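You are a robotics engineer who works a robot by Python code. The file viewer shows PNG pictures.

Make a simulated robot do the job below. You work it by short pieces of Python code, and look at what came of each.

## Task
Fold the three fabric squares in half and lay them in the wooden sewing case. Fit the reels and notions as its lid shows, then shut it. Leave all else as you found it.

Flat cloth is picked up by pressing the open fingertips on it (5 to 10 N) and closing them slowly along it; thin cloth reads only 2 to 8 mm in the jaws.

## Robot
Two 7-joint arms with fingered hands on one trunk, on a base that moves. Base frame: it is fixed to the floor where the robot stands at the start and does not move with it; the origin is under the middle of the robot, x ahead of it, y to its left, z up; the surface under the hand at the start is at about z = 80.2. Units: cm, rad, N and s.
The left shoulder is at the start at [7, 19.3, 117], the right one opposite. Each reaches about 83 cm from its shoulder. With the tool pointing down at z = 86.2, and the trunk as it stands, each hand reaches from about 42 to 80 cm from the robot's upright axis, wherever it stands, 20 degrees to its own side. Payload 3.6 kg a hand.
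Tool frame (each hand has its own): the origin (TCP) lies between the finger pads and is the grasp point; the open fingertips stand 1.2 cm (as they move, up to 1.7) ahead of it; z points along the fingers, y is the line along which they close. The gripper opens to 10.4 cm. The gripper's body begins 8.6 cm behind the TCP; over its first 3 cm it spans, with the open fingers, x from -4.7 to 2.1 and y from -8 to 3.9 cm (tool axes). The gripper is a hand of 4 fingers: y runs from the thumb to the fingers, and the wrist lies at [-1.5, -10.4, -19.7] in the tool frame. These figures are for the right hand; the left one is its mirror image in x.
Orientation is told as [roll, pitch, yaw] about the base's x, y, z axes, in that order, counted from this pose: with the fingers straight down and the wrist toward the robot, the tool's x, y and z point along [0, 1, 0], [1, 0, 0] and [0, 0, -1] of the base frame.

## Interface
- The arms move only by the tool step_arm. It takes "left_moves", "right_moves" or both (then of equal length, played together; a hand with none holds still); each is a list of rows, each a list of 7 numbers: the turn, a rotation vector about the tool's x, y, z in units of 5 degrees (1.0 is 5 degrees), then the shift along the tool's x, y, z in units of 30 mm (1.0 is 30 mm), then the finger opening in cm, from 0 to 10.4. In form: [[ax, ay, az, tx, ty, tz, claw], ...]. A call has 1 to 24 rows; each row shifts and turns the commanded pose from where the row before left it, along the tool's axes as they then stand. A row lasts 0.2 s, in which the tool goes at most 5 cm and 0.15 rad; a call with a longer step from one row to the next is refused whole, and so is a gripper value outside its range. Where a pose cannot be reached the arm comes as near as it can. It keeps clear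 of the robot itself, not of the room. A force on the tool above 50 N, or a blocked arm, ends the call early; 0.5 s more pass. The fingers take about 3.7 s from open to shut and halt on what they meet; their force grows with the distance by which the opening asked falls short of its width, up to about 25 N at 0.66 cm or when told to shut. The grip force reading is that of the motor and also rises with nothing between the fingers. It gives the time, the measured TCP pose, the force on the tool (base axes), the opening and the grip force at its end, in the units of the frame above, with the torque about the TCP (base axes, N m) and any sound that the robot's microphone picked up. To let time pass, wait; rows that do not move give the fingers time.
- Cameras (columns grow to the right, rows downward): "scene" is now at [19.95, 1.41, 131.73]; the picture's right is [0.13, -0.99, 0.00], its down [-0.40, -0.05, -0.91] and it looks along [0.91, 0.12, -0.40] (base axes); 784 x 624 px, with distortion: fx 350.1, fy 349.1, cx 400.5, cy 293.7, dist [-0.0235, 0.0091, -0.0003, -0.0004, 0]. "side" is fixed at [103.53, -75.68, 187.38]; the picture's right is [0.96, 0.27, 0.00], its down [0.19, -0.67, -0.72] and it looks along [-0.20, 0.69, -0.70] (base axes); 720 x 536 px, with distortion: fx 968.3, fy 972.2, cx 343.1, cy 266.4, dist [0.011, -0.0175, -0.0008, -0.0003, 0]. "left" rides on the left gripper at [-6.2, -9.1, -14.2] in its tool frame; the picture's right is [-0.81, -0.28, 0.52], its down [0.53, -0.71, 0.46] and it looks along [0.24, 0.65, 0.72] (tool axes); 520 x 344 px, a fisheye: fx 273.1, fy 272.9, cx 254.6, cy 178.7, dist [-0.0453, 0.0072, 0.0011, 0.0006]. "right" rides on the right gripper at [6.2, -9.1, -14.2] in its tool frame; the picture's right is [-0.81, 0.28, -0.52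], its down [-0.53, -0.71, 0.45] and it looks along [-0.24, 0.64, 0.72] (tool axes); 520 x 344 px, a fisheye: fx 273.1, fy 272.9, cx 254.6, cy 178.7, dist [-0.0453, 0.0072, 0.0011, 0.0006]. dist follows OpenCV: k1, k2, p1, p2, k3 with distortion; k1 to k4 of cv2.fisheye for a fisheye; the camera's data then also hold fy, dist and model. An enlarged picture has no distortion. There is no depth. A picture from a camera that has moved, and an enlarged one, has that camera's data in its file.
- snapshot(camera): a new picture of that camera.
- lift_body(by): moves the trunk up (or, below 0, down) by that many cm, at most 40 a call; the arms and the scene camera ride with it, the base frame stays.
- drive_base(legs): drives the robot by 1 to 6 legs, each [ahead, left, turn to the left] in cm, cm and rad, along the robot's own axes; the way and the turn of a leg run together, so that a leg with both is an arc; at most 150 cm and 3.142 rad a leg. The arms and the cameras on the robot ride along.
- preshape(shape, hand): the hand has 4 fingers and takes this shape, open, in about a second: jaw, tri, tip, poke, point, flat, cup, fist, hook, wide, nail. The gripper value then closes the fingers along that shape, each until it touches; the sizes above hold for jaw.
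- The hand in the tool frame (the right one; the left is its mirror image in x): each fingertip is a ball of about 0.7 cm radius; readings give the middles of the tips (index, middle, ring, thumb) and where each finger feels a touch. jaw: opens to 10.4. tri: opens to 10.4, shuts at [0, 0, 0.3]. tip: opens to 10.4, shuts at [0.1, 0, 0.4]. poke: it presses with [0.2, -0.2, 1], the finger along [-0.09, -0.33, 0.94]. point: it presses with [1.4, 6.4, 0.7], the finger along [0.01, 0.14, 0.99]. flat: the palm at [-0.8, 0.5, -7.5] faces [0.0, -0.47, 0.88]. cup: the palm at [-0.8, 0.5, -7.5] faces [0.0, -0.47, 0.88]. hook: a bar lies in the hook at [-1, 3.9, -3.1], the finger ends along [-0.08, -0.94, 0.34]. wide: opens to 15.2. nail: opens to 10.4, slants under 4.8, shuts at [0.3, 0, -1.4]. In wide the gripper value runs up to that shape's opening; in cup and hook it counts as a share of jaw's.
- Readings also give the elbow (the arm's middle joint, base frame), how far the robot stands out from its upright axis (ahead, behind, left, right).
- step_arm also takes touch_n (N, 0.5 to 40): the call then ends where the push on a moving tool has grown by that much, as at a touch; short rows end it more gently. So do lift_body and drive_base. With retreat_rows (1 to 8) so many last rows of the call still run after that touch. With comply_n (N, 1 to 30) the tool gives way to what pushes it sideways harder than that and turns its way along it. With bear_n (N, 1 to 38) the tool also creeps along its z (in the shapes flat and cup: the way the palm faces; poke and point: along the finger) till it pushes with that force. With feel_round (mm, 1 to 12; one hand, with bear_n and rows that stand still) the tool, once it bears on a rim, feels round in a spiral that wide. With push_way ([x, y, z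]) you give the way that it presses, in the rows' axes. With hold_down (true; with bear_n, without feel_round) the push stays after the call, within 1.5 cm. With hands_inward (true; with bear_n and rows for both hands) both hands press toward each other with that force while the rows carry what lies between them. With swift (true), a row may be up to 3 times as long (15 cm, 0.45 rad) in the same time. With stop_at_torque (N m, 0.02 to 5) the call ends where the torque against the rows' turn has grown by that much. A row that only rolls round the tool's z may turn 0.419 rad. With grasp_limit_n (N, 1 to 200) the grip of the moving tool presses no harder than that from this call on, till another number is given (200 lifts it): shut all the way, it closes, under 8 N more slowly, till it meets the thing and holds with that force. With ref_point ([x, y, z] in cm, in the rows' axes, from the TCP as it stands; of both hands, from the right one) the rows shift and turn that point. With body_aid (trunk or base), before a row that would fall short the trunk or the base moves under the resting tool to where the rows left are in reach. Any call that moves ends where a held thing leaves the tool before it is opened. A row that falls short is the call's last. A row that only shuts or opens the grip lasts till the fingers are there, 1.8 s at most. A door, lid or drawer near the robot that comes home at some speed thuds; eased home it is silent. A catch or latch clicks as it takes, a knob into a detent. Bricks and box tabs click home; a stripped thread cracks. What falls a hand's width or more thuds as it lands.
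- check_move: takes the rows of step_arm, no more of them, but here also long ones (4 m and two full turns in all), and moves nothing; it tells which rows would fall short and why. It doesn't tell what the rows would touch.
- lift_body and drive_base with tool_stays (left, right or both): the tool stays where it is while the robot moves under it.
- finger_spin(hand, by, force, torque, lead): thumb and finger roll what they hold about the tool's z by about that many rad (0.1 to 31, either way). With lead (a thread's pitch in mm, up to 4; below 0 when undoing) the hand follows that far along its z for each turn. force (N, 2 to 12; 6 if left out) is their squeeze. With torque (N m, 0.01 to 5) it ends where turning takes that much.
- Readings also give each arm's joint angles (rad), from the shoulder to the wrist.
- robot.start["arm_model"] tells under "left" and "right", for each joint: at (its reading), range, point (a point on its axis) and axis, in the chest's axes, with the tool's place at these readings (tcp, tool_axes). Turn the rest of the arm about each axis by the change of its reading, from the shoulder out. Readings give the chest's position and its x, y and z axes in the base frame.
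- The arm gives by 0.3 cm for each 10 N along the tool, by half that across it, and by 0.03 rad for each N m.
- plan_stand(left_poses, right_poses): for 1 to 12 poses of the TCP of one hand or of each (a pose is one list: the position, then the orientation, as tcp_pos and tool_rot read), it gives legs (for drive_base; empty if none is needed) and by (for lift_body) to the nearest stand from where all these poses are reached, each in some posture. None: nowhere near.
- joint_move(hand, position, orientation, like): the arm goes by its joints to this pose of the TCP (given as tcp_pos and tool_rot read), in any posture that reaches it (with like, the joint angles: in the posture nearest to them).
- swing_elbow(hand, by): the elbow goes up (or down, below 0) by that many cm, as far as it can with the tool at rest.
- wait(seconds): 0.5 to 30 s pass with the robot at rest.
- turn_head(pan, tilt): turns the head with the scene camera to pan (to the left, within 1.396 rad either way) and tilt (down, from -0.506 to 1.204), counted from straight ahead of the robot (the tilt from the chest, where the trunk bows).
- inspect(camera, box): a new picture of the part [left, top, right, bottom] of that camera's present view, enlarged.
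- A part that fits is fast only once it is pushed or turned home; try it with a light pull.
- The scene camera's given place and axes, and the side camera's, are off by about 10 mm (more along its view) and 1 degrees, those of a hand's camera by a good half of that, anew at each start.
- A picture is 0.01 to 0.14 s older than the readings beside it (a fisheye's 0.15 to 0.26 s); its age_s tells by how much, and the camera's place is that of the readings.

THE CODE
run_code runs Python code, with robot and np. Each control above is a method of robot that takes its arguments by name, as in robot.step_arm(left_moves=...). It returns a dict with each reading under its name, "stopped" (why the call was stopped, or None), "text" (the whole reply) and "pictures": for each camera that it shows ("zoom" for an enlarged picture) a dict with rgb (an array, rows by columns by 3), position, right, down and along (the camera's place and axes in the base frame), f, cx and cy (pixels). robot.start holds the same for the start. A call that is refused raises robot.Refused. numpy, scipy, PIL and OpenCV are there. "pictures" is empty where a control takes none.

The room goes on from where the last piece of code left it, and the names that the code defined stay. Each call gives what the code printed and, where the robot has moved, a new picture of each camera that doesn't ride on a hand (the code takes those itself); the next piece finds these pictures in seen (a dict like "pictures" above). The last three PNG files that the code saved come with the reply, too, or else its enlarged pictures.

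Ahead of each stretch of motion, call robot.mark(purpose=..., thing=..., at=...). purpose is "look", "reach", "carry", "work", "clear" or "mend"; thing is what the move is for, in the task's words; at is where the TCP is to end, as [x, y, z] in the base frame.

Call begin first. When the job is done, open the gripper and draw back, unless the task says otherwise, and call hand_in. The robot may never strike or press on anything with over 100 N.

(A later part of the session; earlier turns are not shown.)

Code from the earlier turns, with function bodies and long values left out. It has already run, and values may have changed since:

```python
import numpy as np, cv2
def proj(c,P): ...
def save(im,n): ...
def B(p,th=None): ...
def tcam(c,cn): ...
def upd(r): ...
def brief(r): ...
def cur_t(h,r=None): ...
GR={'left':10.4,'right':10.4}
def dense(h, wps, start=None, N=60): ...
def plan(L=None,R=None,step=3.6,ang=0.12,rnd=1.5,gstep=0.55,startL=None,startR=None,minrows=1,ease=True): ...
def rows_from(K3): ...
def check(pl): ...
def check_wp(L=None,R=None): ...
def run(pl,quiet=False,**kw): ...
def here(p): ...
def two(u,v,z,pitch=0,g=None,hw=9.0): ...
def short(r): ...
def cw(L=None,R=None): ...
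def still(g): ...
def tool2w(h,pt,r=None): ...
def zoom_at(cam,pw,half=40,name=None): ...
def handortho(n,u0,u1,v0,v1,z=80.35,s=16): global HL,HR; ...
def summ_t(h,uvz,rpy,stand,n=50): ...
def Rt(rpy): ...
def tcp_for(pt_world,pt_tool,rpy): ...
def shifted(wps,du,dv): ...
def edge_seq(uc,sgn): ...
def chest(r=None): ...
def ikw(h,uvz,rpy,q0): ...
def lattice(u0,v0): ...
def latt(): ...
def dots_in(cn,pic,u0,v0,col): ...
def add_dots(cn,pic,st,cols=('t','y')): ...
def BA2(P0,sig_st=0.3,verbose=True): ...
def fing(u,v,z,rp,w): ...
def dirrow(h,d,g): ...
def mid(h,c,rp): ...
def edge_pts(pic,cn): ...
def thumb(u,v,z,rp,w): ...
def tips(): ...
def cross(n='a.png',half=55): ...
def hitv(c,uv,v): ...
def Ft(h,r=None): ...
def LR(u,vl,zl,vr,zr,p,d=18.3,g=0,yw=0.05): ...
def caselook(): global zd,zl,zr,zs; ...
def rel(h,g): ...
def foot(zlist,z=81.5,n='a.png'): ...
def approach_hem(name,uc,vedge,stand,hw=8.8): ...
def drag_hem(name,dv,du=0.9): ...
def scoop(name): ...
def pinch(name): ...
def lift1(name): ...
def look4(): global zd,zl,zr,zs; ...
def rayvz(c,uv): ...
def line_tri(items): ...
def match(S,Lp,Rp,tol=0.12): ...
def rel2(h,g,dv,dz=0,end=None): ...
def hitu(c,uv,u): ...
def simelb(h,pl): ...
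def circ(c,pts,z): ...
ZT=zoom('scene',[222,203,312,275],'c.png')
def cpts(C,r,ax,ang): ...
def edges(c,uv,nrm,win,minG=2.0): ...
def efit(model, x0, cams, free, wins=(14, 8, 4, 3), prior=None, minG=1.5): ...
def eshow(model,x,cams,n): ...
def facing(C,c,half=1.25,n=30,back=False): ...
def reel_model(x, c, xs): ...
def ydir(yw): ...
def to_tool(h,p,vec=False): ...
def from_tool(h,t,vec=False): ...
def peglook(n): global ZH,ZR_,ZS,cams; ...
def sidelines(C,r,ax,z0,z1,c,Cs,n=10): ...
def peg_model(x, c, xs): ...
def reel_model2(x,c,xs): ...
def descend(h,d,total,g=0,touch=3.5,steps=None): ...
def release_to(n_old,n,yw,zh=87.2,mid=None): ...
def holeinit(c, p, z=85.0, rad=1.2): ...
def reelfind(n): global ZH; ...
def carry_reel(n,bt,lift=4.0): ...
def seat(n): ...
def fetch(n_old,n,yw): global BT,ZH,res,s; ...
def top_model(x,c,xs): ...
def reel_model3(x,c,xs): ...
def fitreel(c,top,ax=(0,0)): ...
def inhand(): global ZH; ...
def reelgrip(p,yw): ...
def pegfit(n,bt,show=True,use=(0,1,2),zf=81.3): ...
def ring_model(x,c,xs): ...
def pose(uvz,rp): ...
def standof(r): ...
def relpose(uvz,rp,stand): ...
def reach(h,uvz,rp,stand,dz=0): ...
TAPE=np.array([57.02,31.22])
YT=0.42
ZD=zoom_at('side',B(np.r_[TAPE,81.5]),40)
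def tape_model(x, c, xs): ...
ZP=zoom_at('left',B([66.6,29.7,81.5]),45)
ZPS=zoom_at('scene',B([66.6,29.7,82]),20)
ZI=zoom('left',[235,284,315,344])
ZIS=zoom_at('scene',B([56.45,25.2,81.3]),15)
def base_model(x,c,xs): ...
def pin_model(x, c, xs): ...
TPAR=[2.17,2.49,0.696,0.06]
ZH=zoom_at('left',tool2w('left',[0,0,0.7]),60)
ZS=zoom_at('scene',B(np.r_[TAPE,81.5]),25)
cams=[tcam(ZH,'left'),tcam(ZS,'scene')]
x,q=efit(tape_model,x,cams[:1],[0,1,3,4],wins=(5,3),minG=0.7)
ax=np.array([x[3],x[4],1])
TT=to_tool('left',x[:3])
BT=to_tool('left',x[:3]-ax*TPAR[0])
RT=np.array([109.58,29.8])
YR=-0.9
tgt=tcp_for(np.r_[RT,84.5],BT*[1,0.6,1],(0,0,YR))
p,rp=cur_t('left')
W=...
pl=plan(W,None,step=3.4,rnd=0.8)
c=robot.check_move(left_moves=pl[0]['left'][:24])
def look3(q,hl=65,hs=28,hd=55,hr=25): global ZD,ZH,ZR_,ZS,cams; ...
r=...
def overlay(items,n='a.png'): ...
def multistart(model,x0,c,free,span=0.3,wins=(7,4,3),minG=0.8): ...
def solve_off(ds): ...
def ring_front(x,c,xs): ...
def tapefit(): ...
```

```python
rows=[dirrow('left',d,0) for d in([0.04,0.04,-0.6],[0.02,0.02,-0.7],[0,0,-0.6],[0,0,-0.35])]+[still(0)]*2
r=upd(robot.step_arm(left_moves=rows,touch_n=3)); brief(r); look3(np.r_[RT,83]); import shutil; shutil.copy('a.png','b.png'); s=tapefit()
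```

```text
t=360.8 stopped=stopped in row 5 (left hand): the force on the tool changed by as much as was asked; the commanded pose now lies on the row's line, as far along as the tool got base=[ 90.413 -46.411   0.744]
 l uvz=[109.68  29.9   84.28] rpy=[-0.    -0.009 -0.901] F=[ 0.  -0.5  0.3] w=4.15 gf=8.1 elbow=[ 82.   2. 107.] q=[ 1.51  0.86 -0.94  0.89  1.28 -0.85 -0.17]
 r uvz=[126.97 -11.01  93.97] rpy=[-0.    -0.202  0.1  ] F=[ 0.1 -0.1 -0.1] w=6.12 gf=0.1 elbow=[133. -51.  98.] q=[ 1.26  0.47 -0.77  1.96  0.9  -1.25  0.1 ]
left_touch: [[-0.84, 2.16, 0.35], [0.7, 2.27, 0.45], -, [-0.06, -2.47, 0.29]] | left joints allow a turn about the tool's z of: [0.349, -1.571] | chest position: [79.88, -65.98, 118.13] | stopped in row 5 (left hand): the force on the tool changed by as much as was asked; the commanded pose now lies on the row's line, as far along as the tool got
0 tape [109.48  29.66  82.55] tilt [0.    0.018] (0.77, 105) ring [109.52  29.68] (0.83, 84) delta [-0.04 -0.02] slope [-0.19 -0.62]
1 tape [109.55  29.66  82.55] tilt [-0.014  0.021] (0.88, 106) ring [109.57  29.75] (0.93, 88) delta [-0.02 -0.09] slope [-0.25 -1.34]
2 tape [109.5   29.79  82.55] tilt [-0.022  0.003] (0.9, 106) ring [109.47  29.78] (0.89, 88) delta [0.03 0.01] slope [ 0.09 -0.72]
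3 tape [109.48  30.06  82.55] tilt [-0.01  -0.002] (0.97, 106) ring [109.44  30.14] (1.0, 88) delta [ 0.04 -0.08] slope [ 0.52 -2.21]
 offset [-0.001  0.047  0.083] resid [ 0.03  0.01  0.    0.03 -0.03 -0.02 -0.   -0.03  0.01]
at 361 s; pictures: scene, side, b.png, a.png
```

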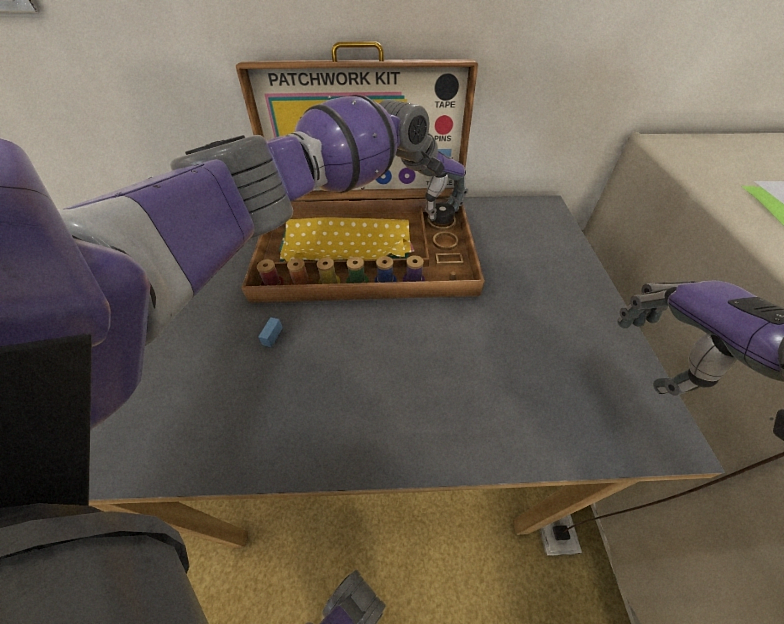

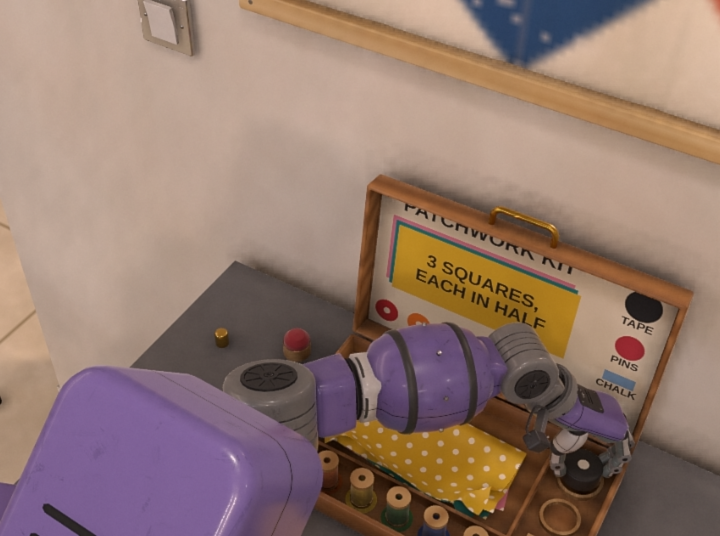

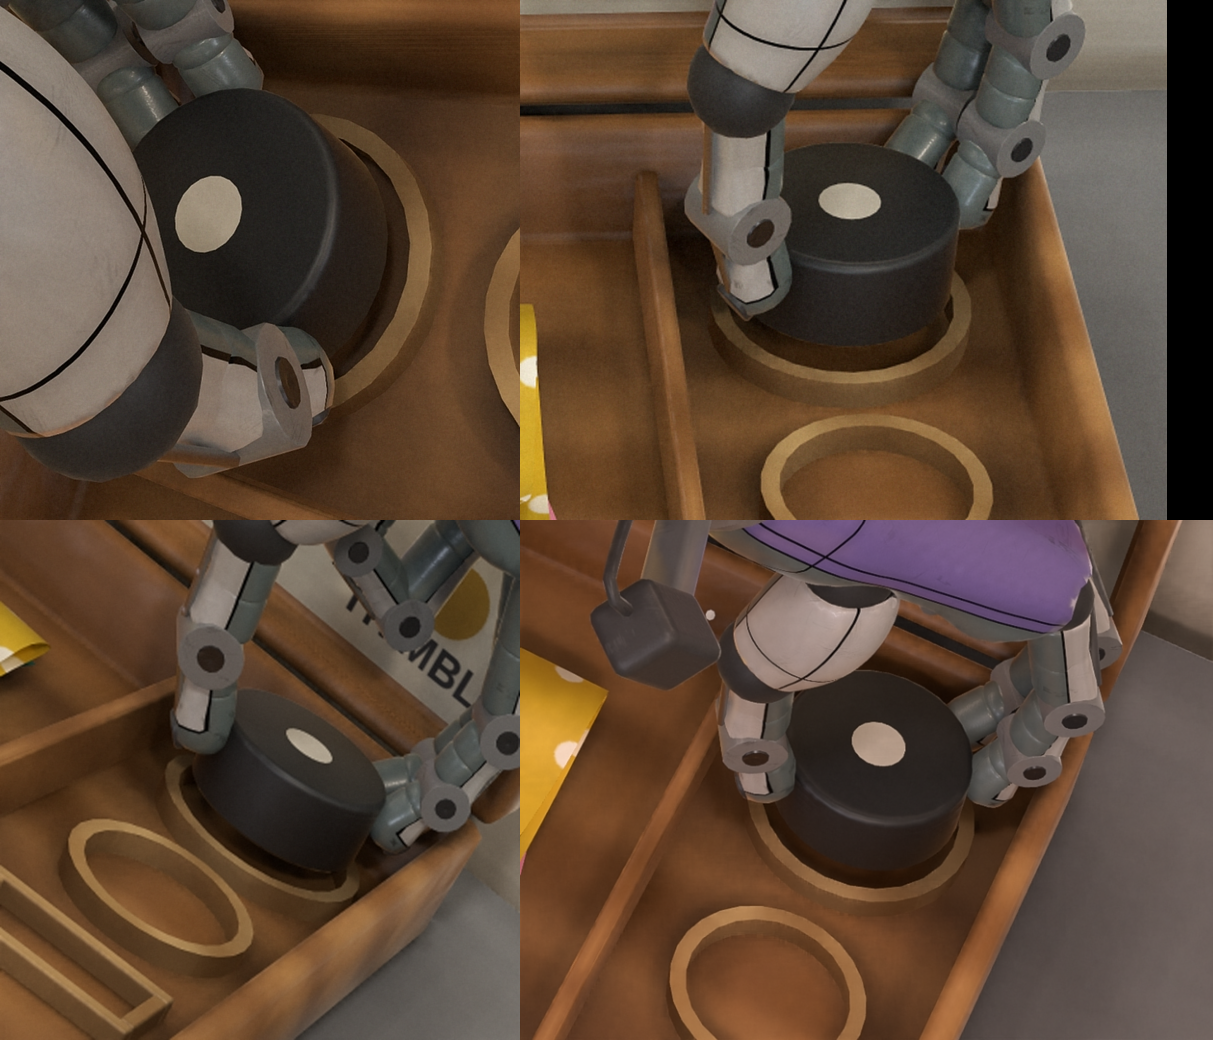

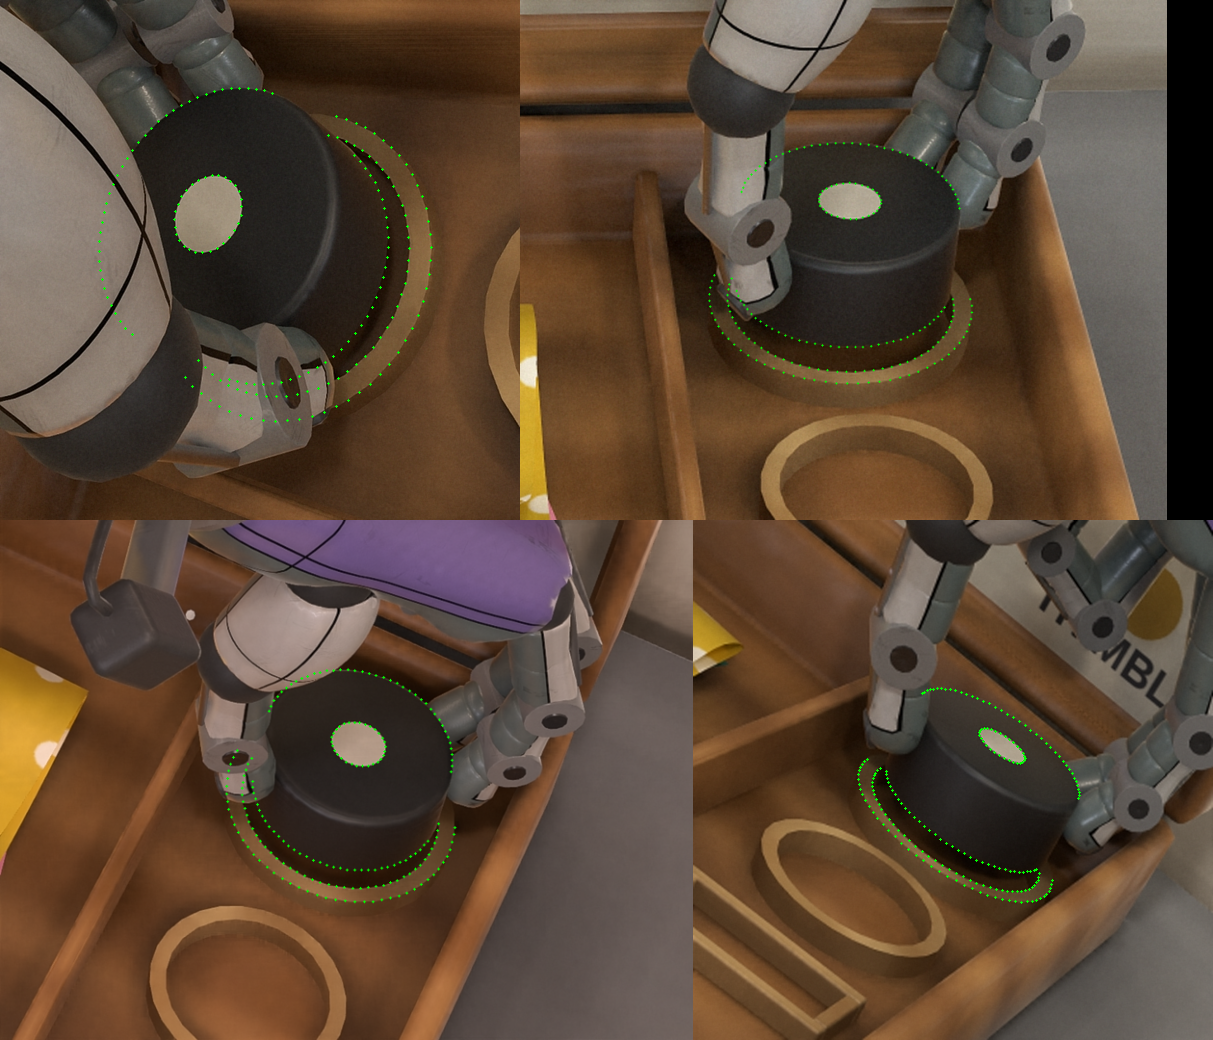

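```python
Cb=from_tool('left',BT); rp=(0,-0.11,-0.95)
tgt=tcp_for(Cb+[0.02,-0.03,-0.15],BT,rp); print(np.round(tgt,2))
pl=plan([(tgt,rp,0)],None,ang=0.04,rnd=0); pl[0]['left']+=[still(0)]*2
r=run(pl,touch_n=3); print(np.round(from_tool('left',BT),2)); look3(np.r_[RT,83]); shutil.copy('a.png','b.png')
def tapefit():
    Ct=from_tool('left',TT); a0=(Ct-from_tool('left',BT))/TPAR[0]; ds=[]; it=[]
    for i,c in enumerate(cams):
        x,q=multistart(tape_model,[*Ct,*a0[:2],*TPAR],c,[0,1]); x,q=efit(tape_model,x,[c],[0,1,3,4],wins=(5,3),minG=0.7)
        xr,q2=multistart(ring_front,[*RT,82.0,2.6,3.02],c,[0,1])
        a=np.array([x[3],x[4],1]); bot=x[:3]-a/np.linalg.norm(a)*TPAR[0]; d=bot-c['position']; sl=d[:2]/d[2]
        print(i,'tape',np.round(bot,2),'tilt',np.round(x[3:5],3),q,'ring',np.round(xr[:2],2),q2,'delta',np.round(bot[:2]-xr[:2],2),'slope',np.round(sl,2))
        ds.append((bot[:2]-xr[:2],sl,[1,1,1,0.5][i])); it.append((c,tape_model(x,c,x)+ring_front(xr,c,xr)))
    overlay(it); return solve_off(ds)
s=tapefit()
```

```text
[109.57  29.76  84.14]
t=362.4 stopped=None base=[ 90.413 -46.411   0.744]
 l uvz=[109.57  29.78  84.12] rpy=[-0.002 -0.103 -0.946] F=[ 0.2 -0.1 -0.6] w=4.15 gf=8.0 elbow=[ 80.   2. 106.] q=[ 1.43  0.91 -0.9   0.98  1.34 -0.74 -0.24]
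 r uvz=[126.97 -11.    93.97] rpy=[-0.    -0.202  0.1  ] F=[ 0.1  0.  -0.1] w=6.12 gf=0.1 elbow=[133. -51.  98.] q=[ 1.26  0.47 -0.77  1.96  0.9  -1.25  0.1 ]
left_mean force: [-0.04, -0.17, -0.6] | left_touch: [[-0.89, 2.18, 0.49], [0.72, 2.19, 0.35], -, [0.05, -2.5, 0.38]] | right_mean force: [0.2, -0.05, -0.04] | left joints allow a turn about the tool's z of: [0.349, -1.745] | chest position: [79.9, -65.96, 118.13]
[109.55  29.7   82.37]
0 tape [109.48  29.68  82.37] tilt [-0.07  -0.042] (0.79, 105) ring [109.56  29.68] (0.8, 83) delta [-0.07 -0.  ] slope [-0.31 -0.7 ]
1 tape [109.61  29.68  82.38] tilt [-0.091 -0.029] (0.89, 106) ring [109.57  29.75] (0.91, 88) delta [ 0.04 -0.07] slope [-0.25 -1.33]
2 tape [109.52  29.81  82.38] tilt [-0.08  -0.054] (0.91, 106) ring [109.47  29.77] (0.94, 87) delta [0.05 0.04] slope [ 0.09 -0.72]
3 tape [109.5   30.02  82.38] tilt [-0.086 -0.051] (0.95, 106) ring [109.47  30.08] (0.99, 88) delta [ 0.03 -0.07] slope [ 0.52 -2.2 ]
 offset [0.018 0.073 0.088] resid [ 0.06  0.02 -0.05  0.03 -0.02 -0.03  0.01 -0.03  0.01]
at 362 s; pictures: scene, side, b.png, a.png
```

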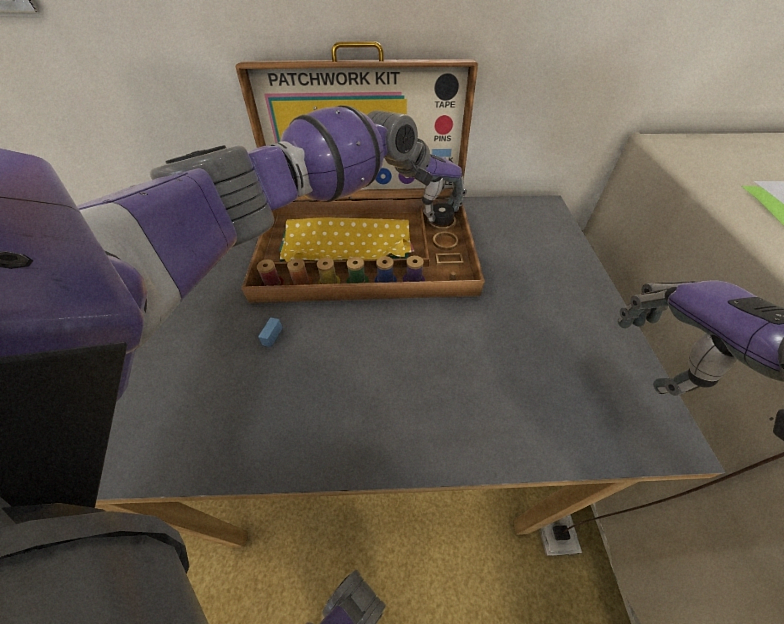

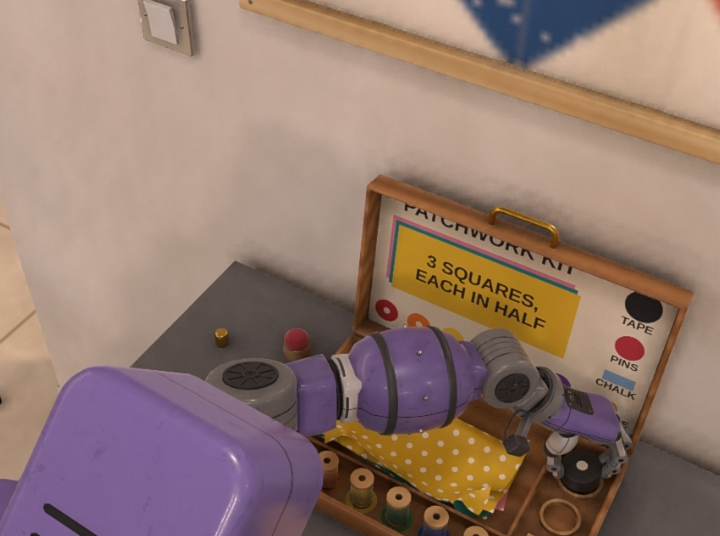

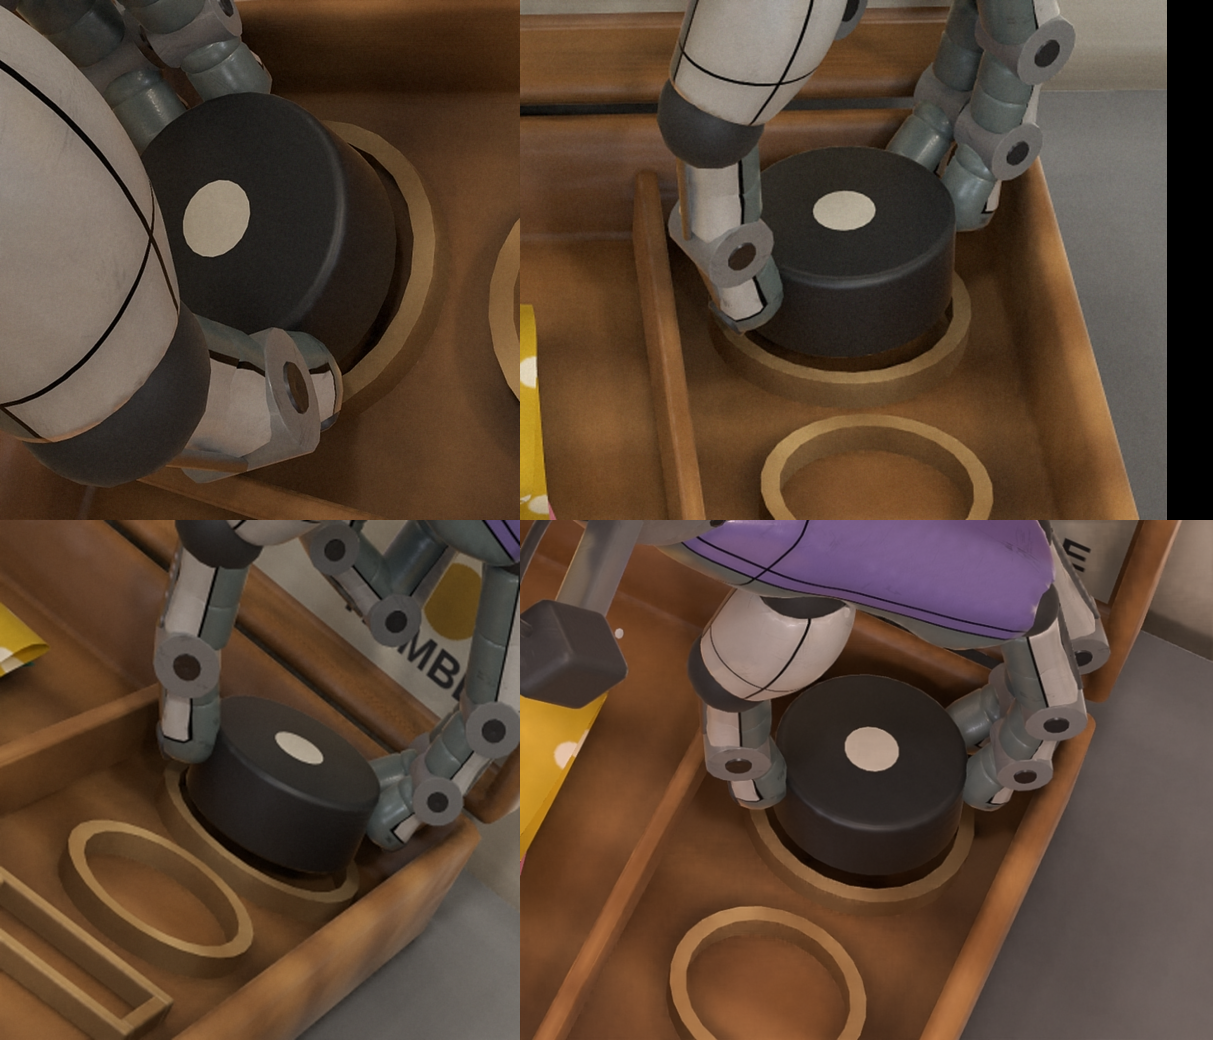

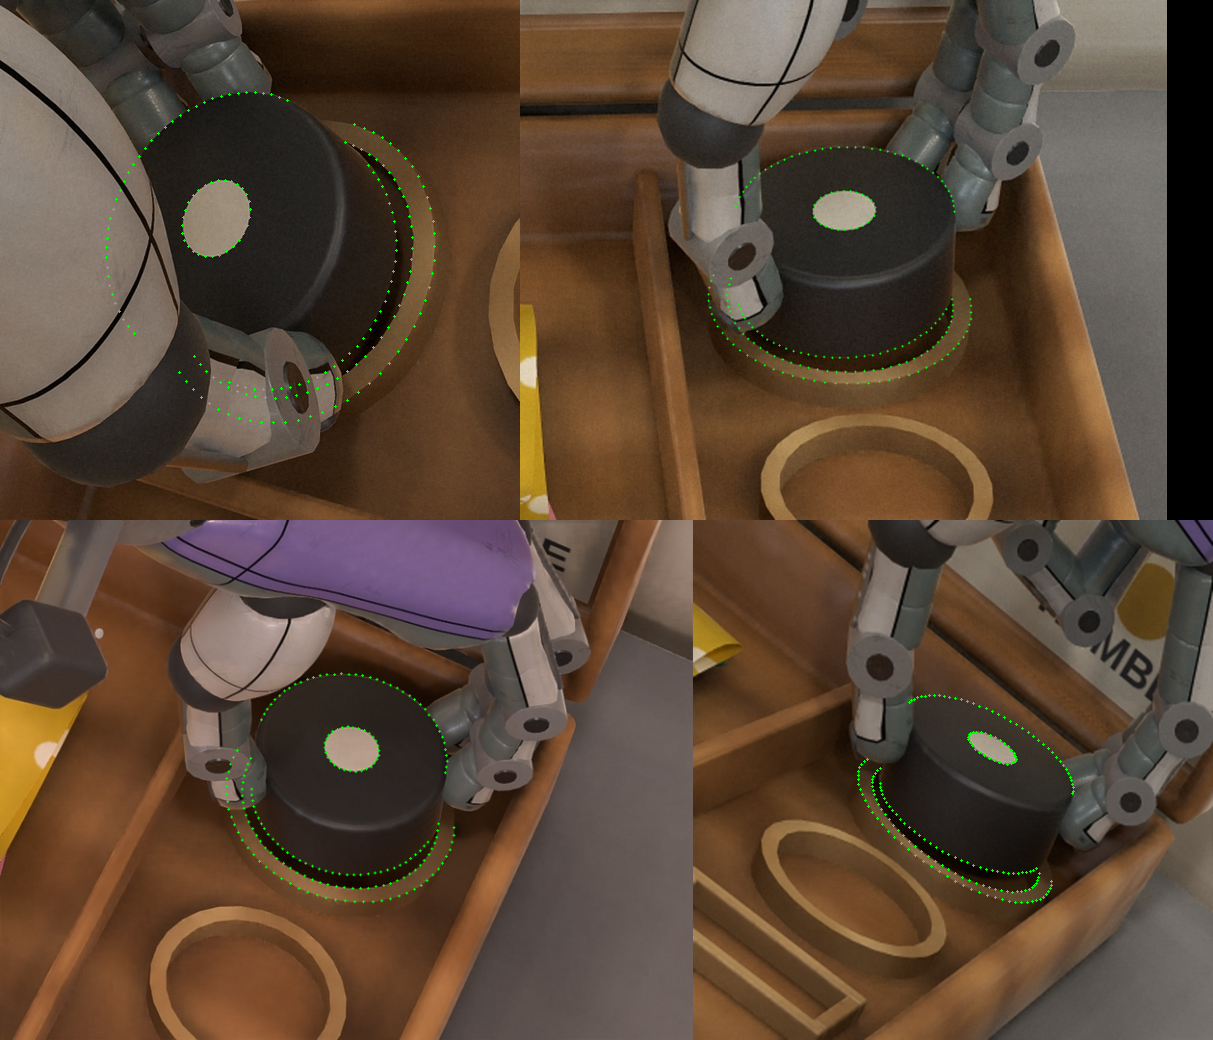

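```python
rows=[dirrow('left',d,0) for d in([-0.02,-0.05,-0.2],[0,0,-0.22],[0,0,-0.2],[0,0,-0.15])]+[still(0)]*2
r=upd(robot.step_arm(left_moves=rows,touch_n=3)); brief(r); print(np.round(from_tool('left',BT),2)); look3(np.r_[RT,83]); shutil.copy('a.png','b.png'); s=tapefit()
```

```text
t=363.8 stopped=None base=[ 90.413 -46.411   0.744]
 l uvz=[109.58  29.68  83.39] rpy=[ 0.    -0.105 -0.948] F=[ 0.1 -0.7 -0.1] w=4.15 gf=7.8 elbow=[ 80.   2. 106.] q=[ 1.41  0.9  -0.9   0.96  1.35 -0.73 -0.24]
 r uvz=[126.96 -11.    93.98] rpy=[-0.    -0.202  0.1  ] F=[ 0.3  0.2 -0.2] w=6.12 gf=0.2 elbow=[133. -51.  98.] q=[ 1.26  0.47 -0.77  1.96  0.9  -1.25  0.1 ]
left_mean force: [-0.08, -0.81, 0.02] | left_touch: [[-0.79, 2.19, 0.4], [0.73, 2.14, 0.37], -, [-0.01, -2.46, 0.25]] | right_mean force: [0.17, -0.05, -0.02] | left joints allow a turn about the tool's z of: [0.349, -1.745] | chest position: [79.89, -65.97, 118.13]
[109.56  29.61  81.64]
0 tape [109.49  29.57  81.64] tilt [-0.068 -0.044] (0.76, 103) ring [109.47  29.71] (0.86, 81) delta [ 0.01 -0.14] slope [-0.31 -0.7 ]
1 tape [109.59  29.58  81.65] tilt [-0.086 -0.036] (0.73, 105) ring [109.54  29.8 ] (0.8, 87) delta [ 0.04 -0.22] slope [-0.24 -1.31]
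2 tape [109.53  29.72  81.65] tilt [-0.085 -0.057] (0.71, 105) ring [109.45  29.83] (0.94, 87) delta [ 0.08 -0.11] slope [ 0.09 -0.72]
3 tape [109.53  29.96  81.65] tilt [-0.082 -0.046] (0.78, 105) ring [109.42  30.16] (0.87, 85) delta [ 0.11 -0.2 ] slope [ 0.5  -2.13]
 offset [ 0.059 -0.063  0.095] resid [ 0.02  0.01 -0.01  0.03 -0.01 -0.02 -0.   -0.03  0.01]
at 364 s; pictures: scene, side, b.png, a.png
```

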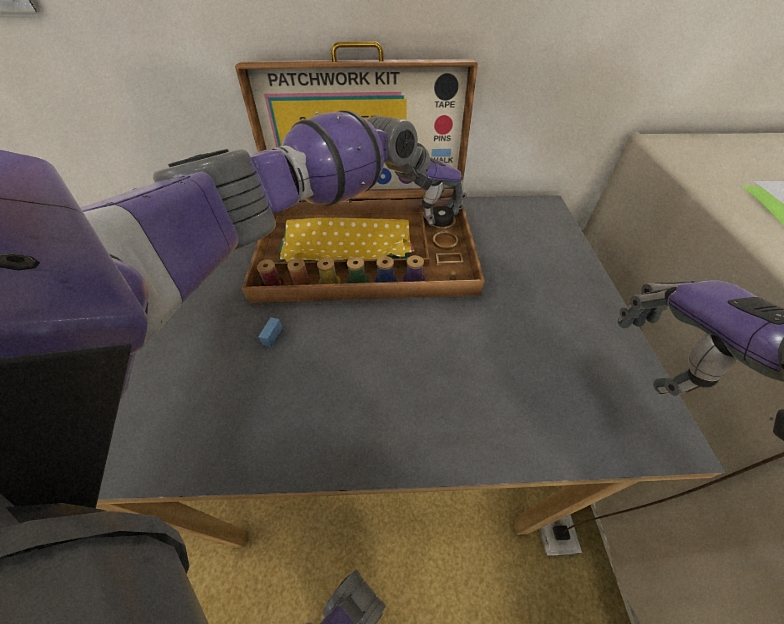

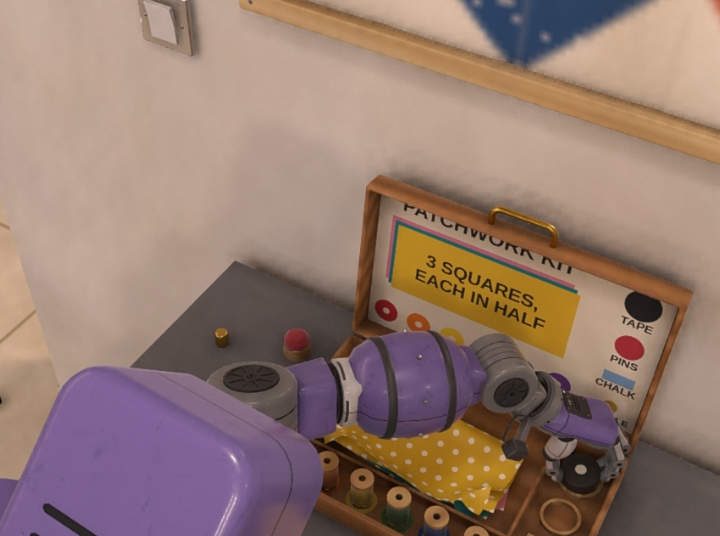

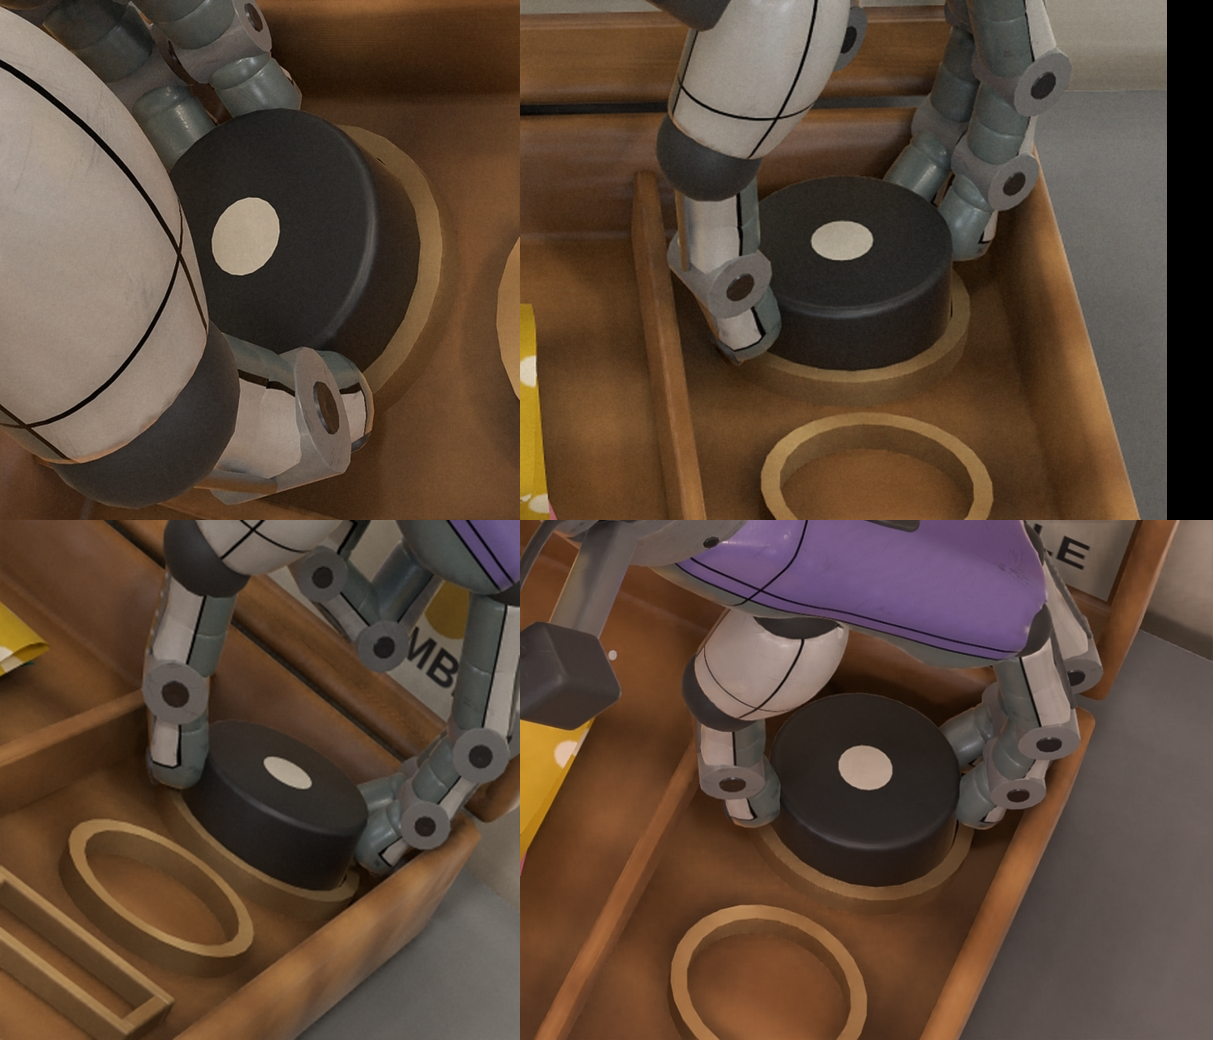

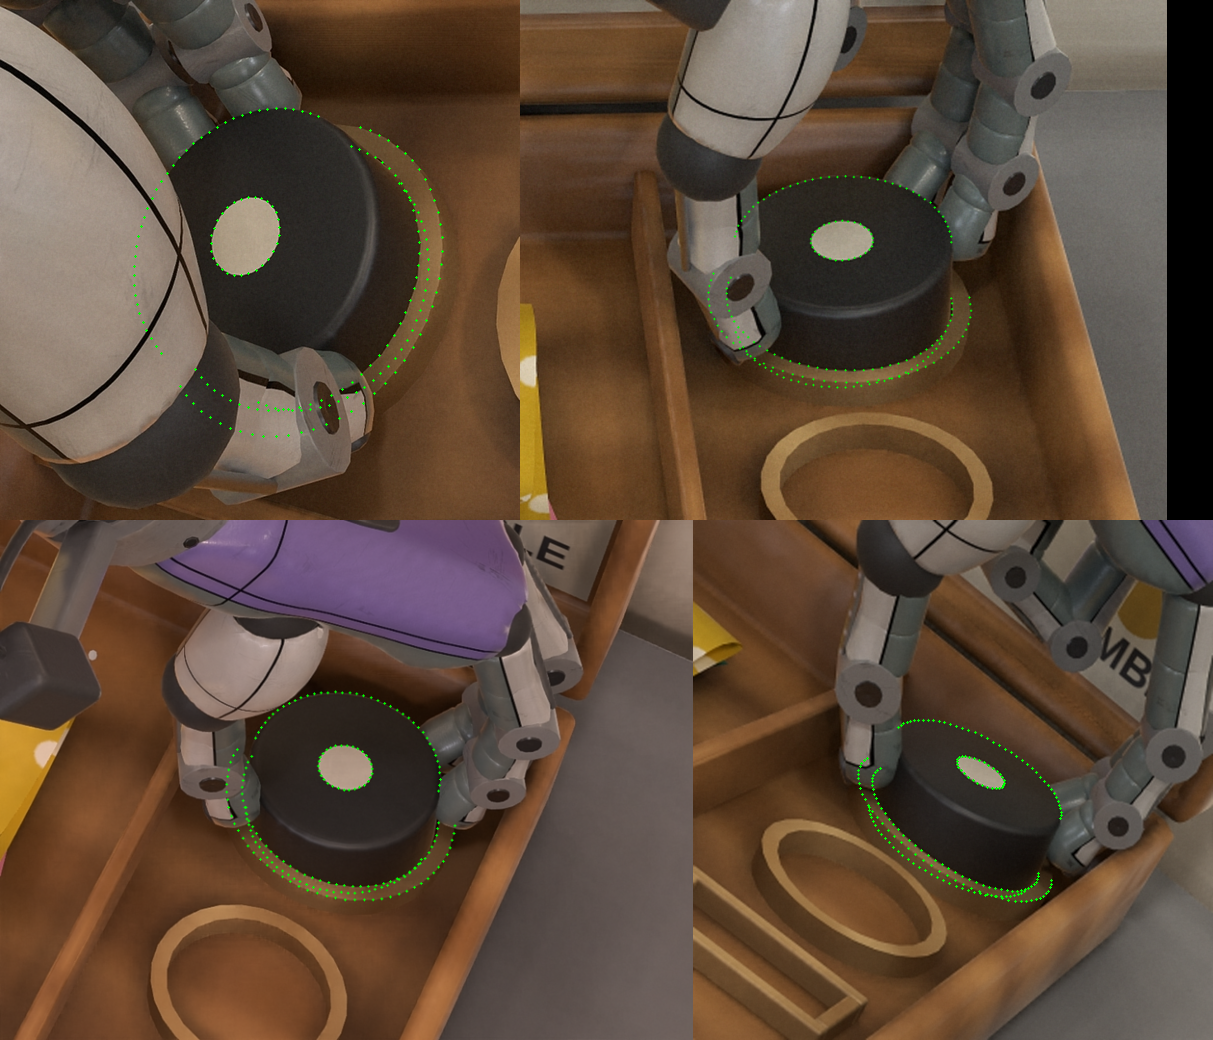

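```python
p,rp=cur_t('left'); y=np.r_[ydir(rp[2]),0]
robot.mark(purpose='clear',thing='tape',at=list(B(p+[-1,-1,5])))
rows=[dirrow('left',-y*0.1,4.5),dirrow('left',-y*0.12,4.8),dirrow('left',-y*0.05,5.0),still(5.0),dirrow('left',[0,0,0.5],5.0),dirrow('left',[0,0,1.0],5.1),dirrow('left',-y*0.2+[0,0,1.3],5.2),dirrow('left',-y*0.6+[0,0,1.2],5.3),dirrow('left',-y*0.6+[0,0,0.6],5.3)]
r=upd(robot.step_arm(left_moves=rows)); GR['left']=5.3; brief(r); look3(np.r_[RT,83])
```

```text
t=366.6 stopped=None base=[ 90.413 -46.411   0.744]
 l uvz=[108.22  28.72  88.02] rpy=[-0.    -0.103 -0.946] F=[ 0.  -0.1 -0.4] w=5.25 gf=0.1 elbow=[ 77.   2. 108.] q=[ 1.42  1.02 -0.88  1.16  1.31 -0.82 -0.12]
 r uvz=[126.98 -11.01  93.97] rpy=[-0.    -0.202  0.1  ] F=[ 0.2 -0.1  0. ] w=6.12 gf=0.0 elbow=[133. -51.  98.] q=[ 1.26  0.47 -0.77  1.96  0.9  -1.25  0.1 ]
left joints allow a turn about the tool's z of: [0.698, -2.094] | chest position: [79.9, -65.97, 118.13]
at 367 s; pictures: scene, side, a.png
```

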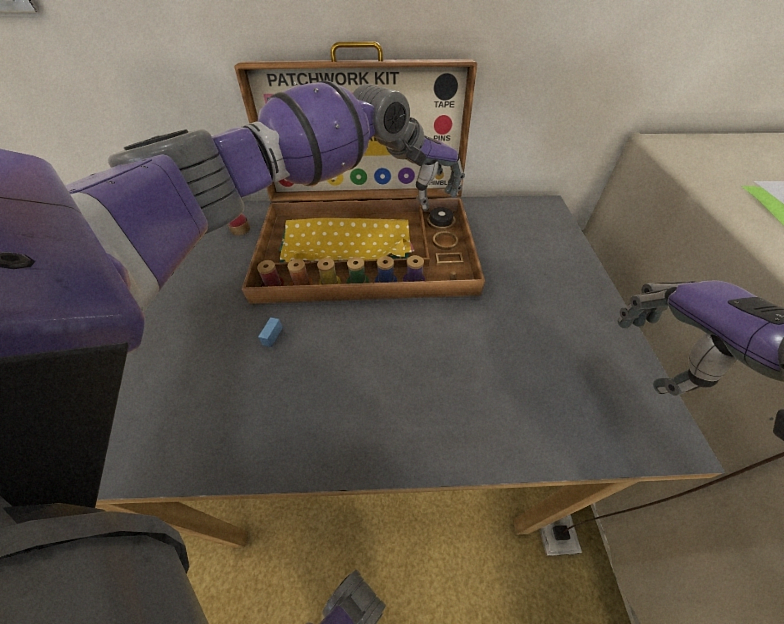

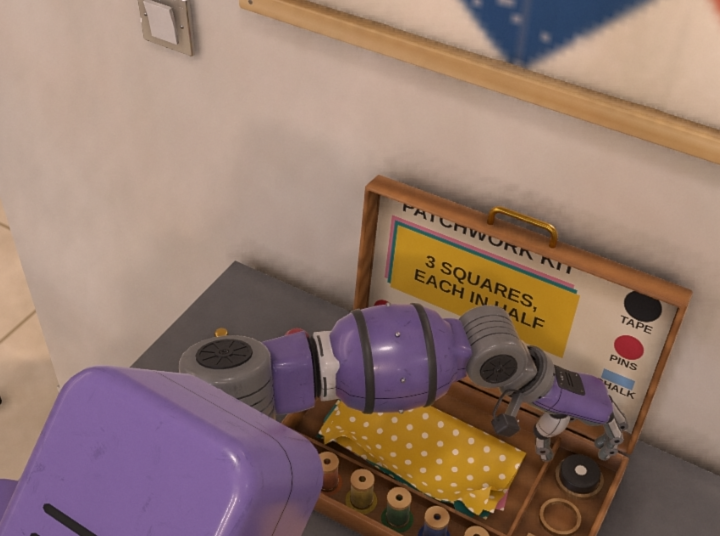

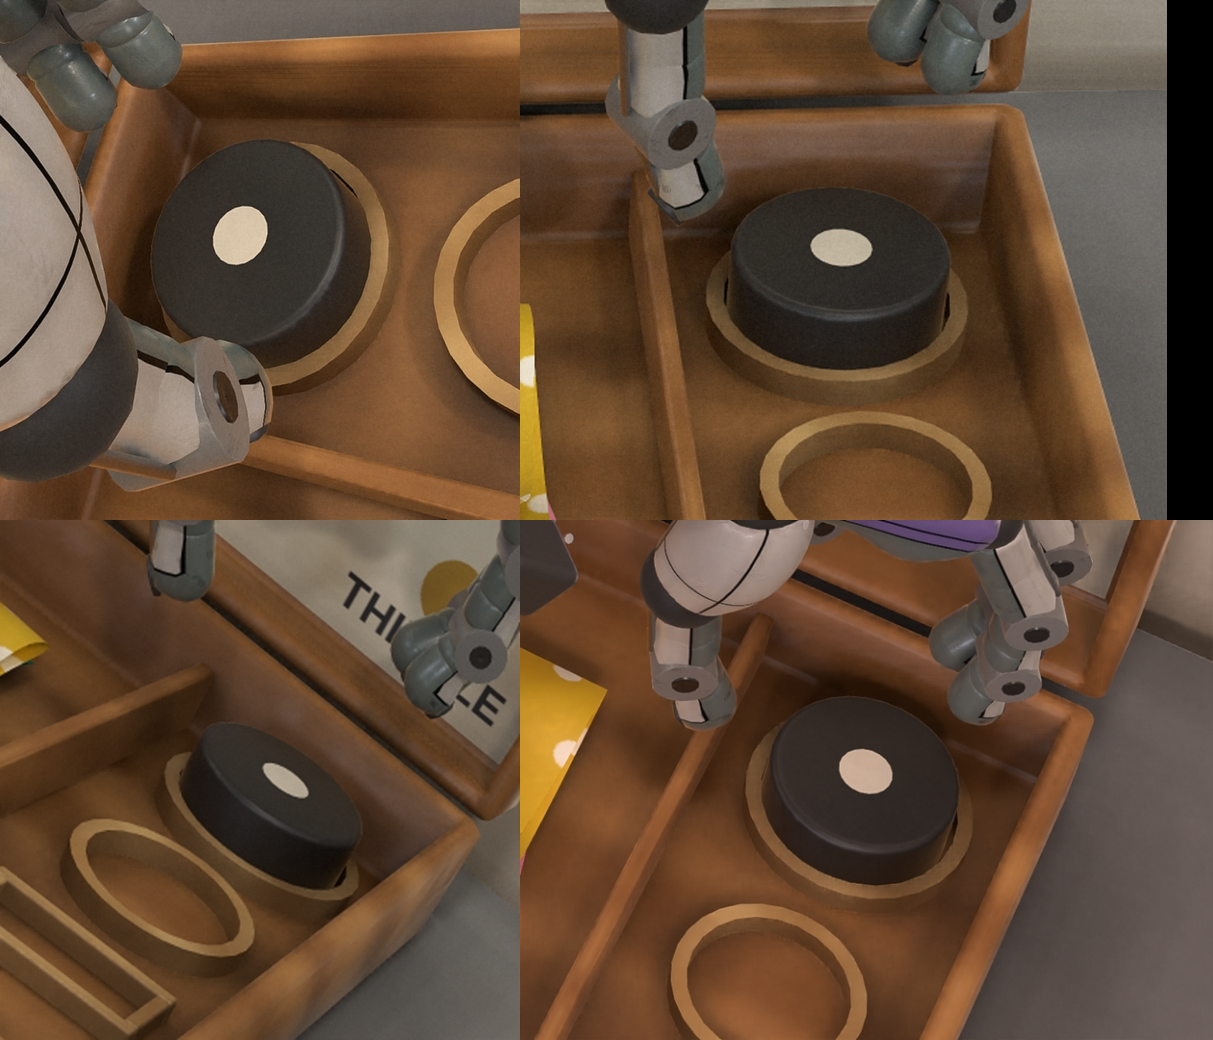

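```python
def tape_top(x,c,xs): return tape_model(x,c,xs)[:2]+[cpts(x[:3]-np.array([x[3],x[4],1])*0.06,x[6]-0.06,[x[3],x[4],1],facing(xs[:3],c,1.2,20))]
def tape_top2(x,c,xs): return tape_model(x,c,xs)[:2]
ds=[]
for i,c in enumerate(cams):
    x,q=multistart(tape_top2,[109.45,29.75,83.47,0,0,*TPAR],c,[0,1]); xr,q2=multistart(ring_front,[109.45,29.8,82.0,2.6,3.02],c,[0,1])
    x2,_=efit(tape_top2,x,[c],[0,1,3,4],wins=(4,3)); d=x[:3]-c['position']; ds.append((x[:2]-xr[:2],d[:2]/d[2],1)); print(i,np.round(x[:2],2),np.round(x2[3:5],3),q,np.round(xr[:2],2))
s=solve_off(ds)
RP=np.array([109.5,23.15])
for c in cams[1:3]:
    print(np.round(multistart(ring_model,[*RP,82.0,2.105,2.52],c,[0,1])[0][:2],2))
PIN=np.array([66.74,29.57]); YN=0.2
t=np.r_[PIN+0.15*ydir(YN),82.25]
W=[((104,25.5,89.5),(0,-0.05,-0.8),5.3),((76,24,90),(0,0,0),5.4),(t+[1.2,-1,5.5],(0,0,YN),5.4),(t+[0,0,3.5],(0,0,YN),5.4)]
pl=plan(W,None,step=3.4,rnd=0.8); c=robot.check_move(left_moves=pl[0]['left'][:24]); short(c)
PPAR=[2.035,2.14,1.843]
if abs(s[2])<0.2 and 'short' not in c['text']:
    robot.mark(purpose='reach',thing='pincushion',at=list(B(t)))
    r=run(pl,quiet=True)
    r=run(plan([(t,(0,0,YN),5.0)],None,step=1.2,rnd=0),quiet=True)
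    r=upd(robot.step_arm(left_moves=[still(0),still(0),still(0)],grasp_limit_n=8)); GR['left']=0; brief(r); print(r['left_fingertips'])
    ZH=zoom_at('left',tool2w('left',[0,0,0.3]),60); ZS=zoom_at('scene',B(np.r_[PIN,82]),25); cams=[tcam(ZH,'left'),tcam(ZS,'scene')]
    x,q=multistart(pin_model,[*PIN,80.42,0,0,*PPAR],cams[0],[0,1],span=0.15); x,q=efit(pin_model,x,cams[:1],[0,1,3,4],wins=(5,3),minG=0.7); print(np.round(x,3),q)
    BT=to_tool('left',x[:3]); print(np.round(BT,2)); eshow(pin_model,x,cams,'a.png')
```

```text
0 [109.37  29.63] [ 0.017 -0.005] (0.99, 70) [109.44  29.76]
1 [109.45  29.7 ] [0.013 0.005] (0.94, 70) [109.51  29.83]
2 [109.35  29.75] [ 0.006 -0.015] (1.0, 70) [109.41  29.85]
3 [109.34  30.12] [ 0.003 -0.011] (1.0, 70) [109.41  30.17]
 offset [-0.061 -0.147 -0.034] resid [ 0.01  0.    0.    0.03 -0.01 -0.02 -0.01 -0.02 -0.  ]
[109.61  23.23]
[109.51  23.25]
    every row is in reach
t=373.6 stopped=None base=[ 90.413 -46.411   0.744]
 l uvz=[66.77 29.72 82.24] rpy=[-0.002  0.     0.202] F=[0.5 0.2 0.2] w=3.13 gf=8.2 elbow=[ 62.  -4. 118.] q=[ 1.02  1.68 -1.24  1.29  1.16 -0.48  1.14]
 r uvz=[126.97 -11.    93.98] rpy=[-0.    -0.202  0.1  ] F=[ 0.1  0.  -0.2] w=6.12 gf=0.0 elbow=[133. -51.  98.] q=[ 1.26  0.47 -0.77  1.96  0.9  -1.25  0.1 ]
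left_mean force: [0.32, 0.02, 0.08] | left_touch: [[-0.71, 1.8, 0.39], [0.65, 1.82, 0.39], -, [0.0, -2.04, 0.28]] | right_mean force: [0.11, -0.12, 0.01] | left joints allow a turn about the tool's z of: [0.175, -1.571] | chest position: [79.89, -65.97, 118.18]
[[-0.85, 2.17, 0.42], [0.73, 2.26, 0.44], [2.5, -0.67, -6.24], [0.01, -2.66, 0.33]]
[66.762 29.584 80.42   0.003  0.008  2.035  2.14   1.843] (0.82, 76)
[ 0.04 -0.13  1.82]
at 374 s; pictures: scene, side, a.png
```

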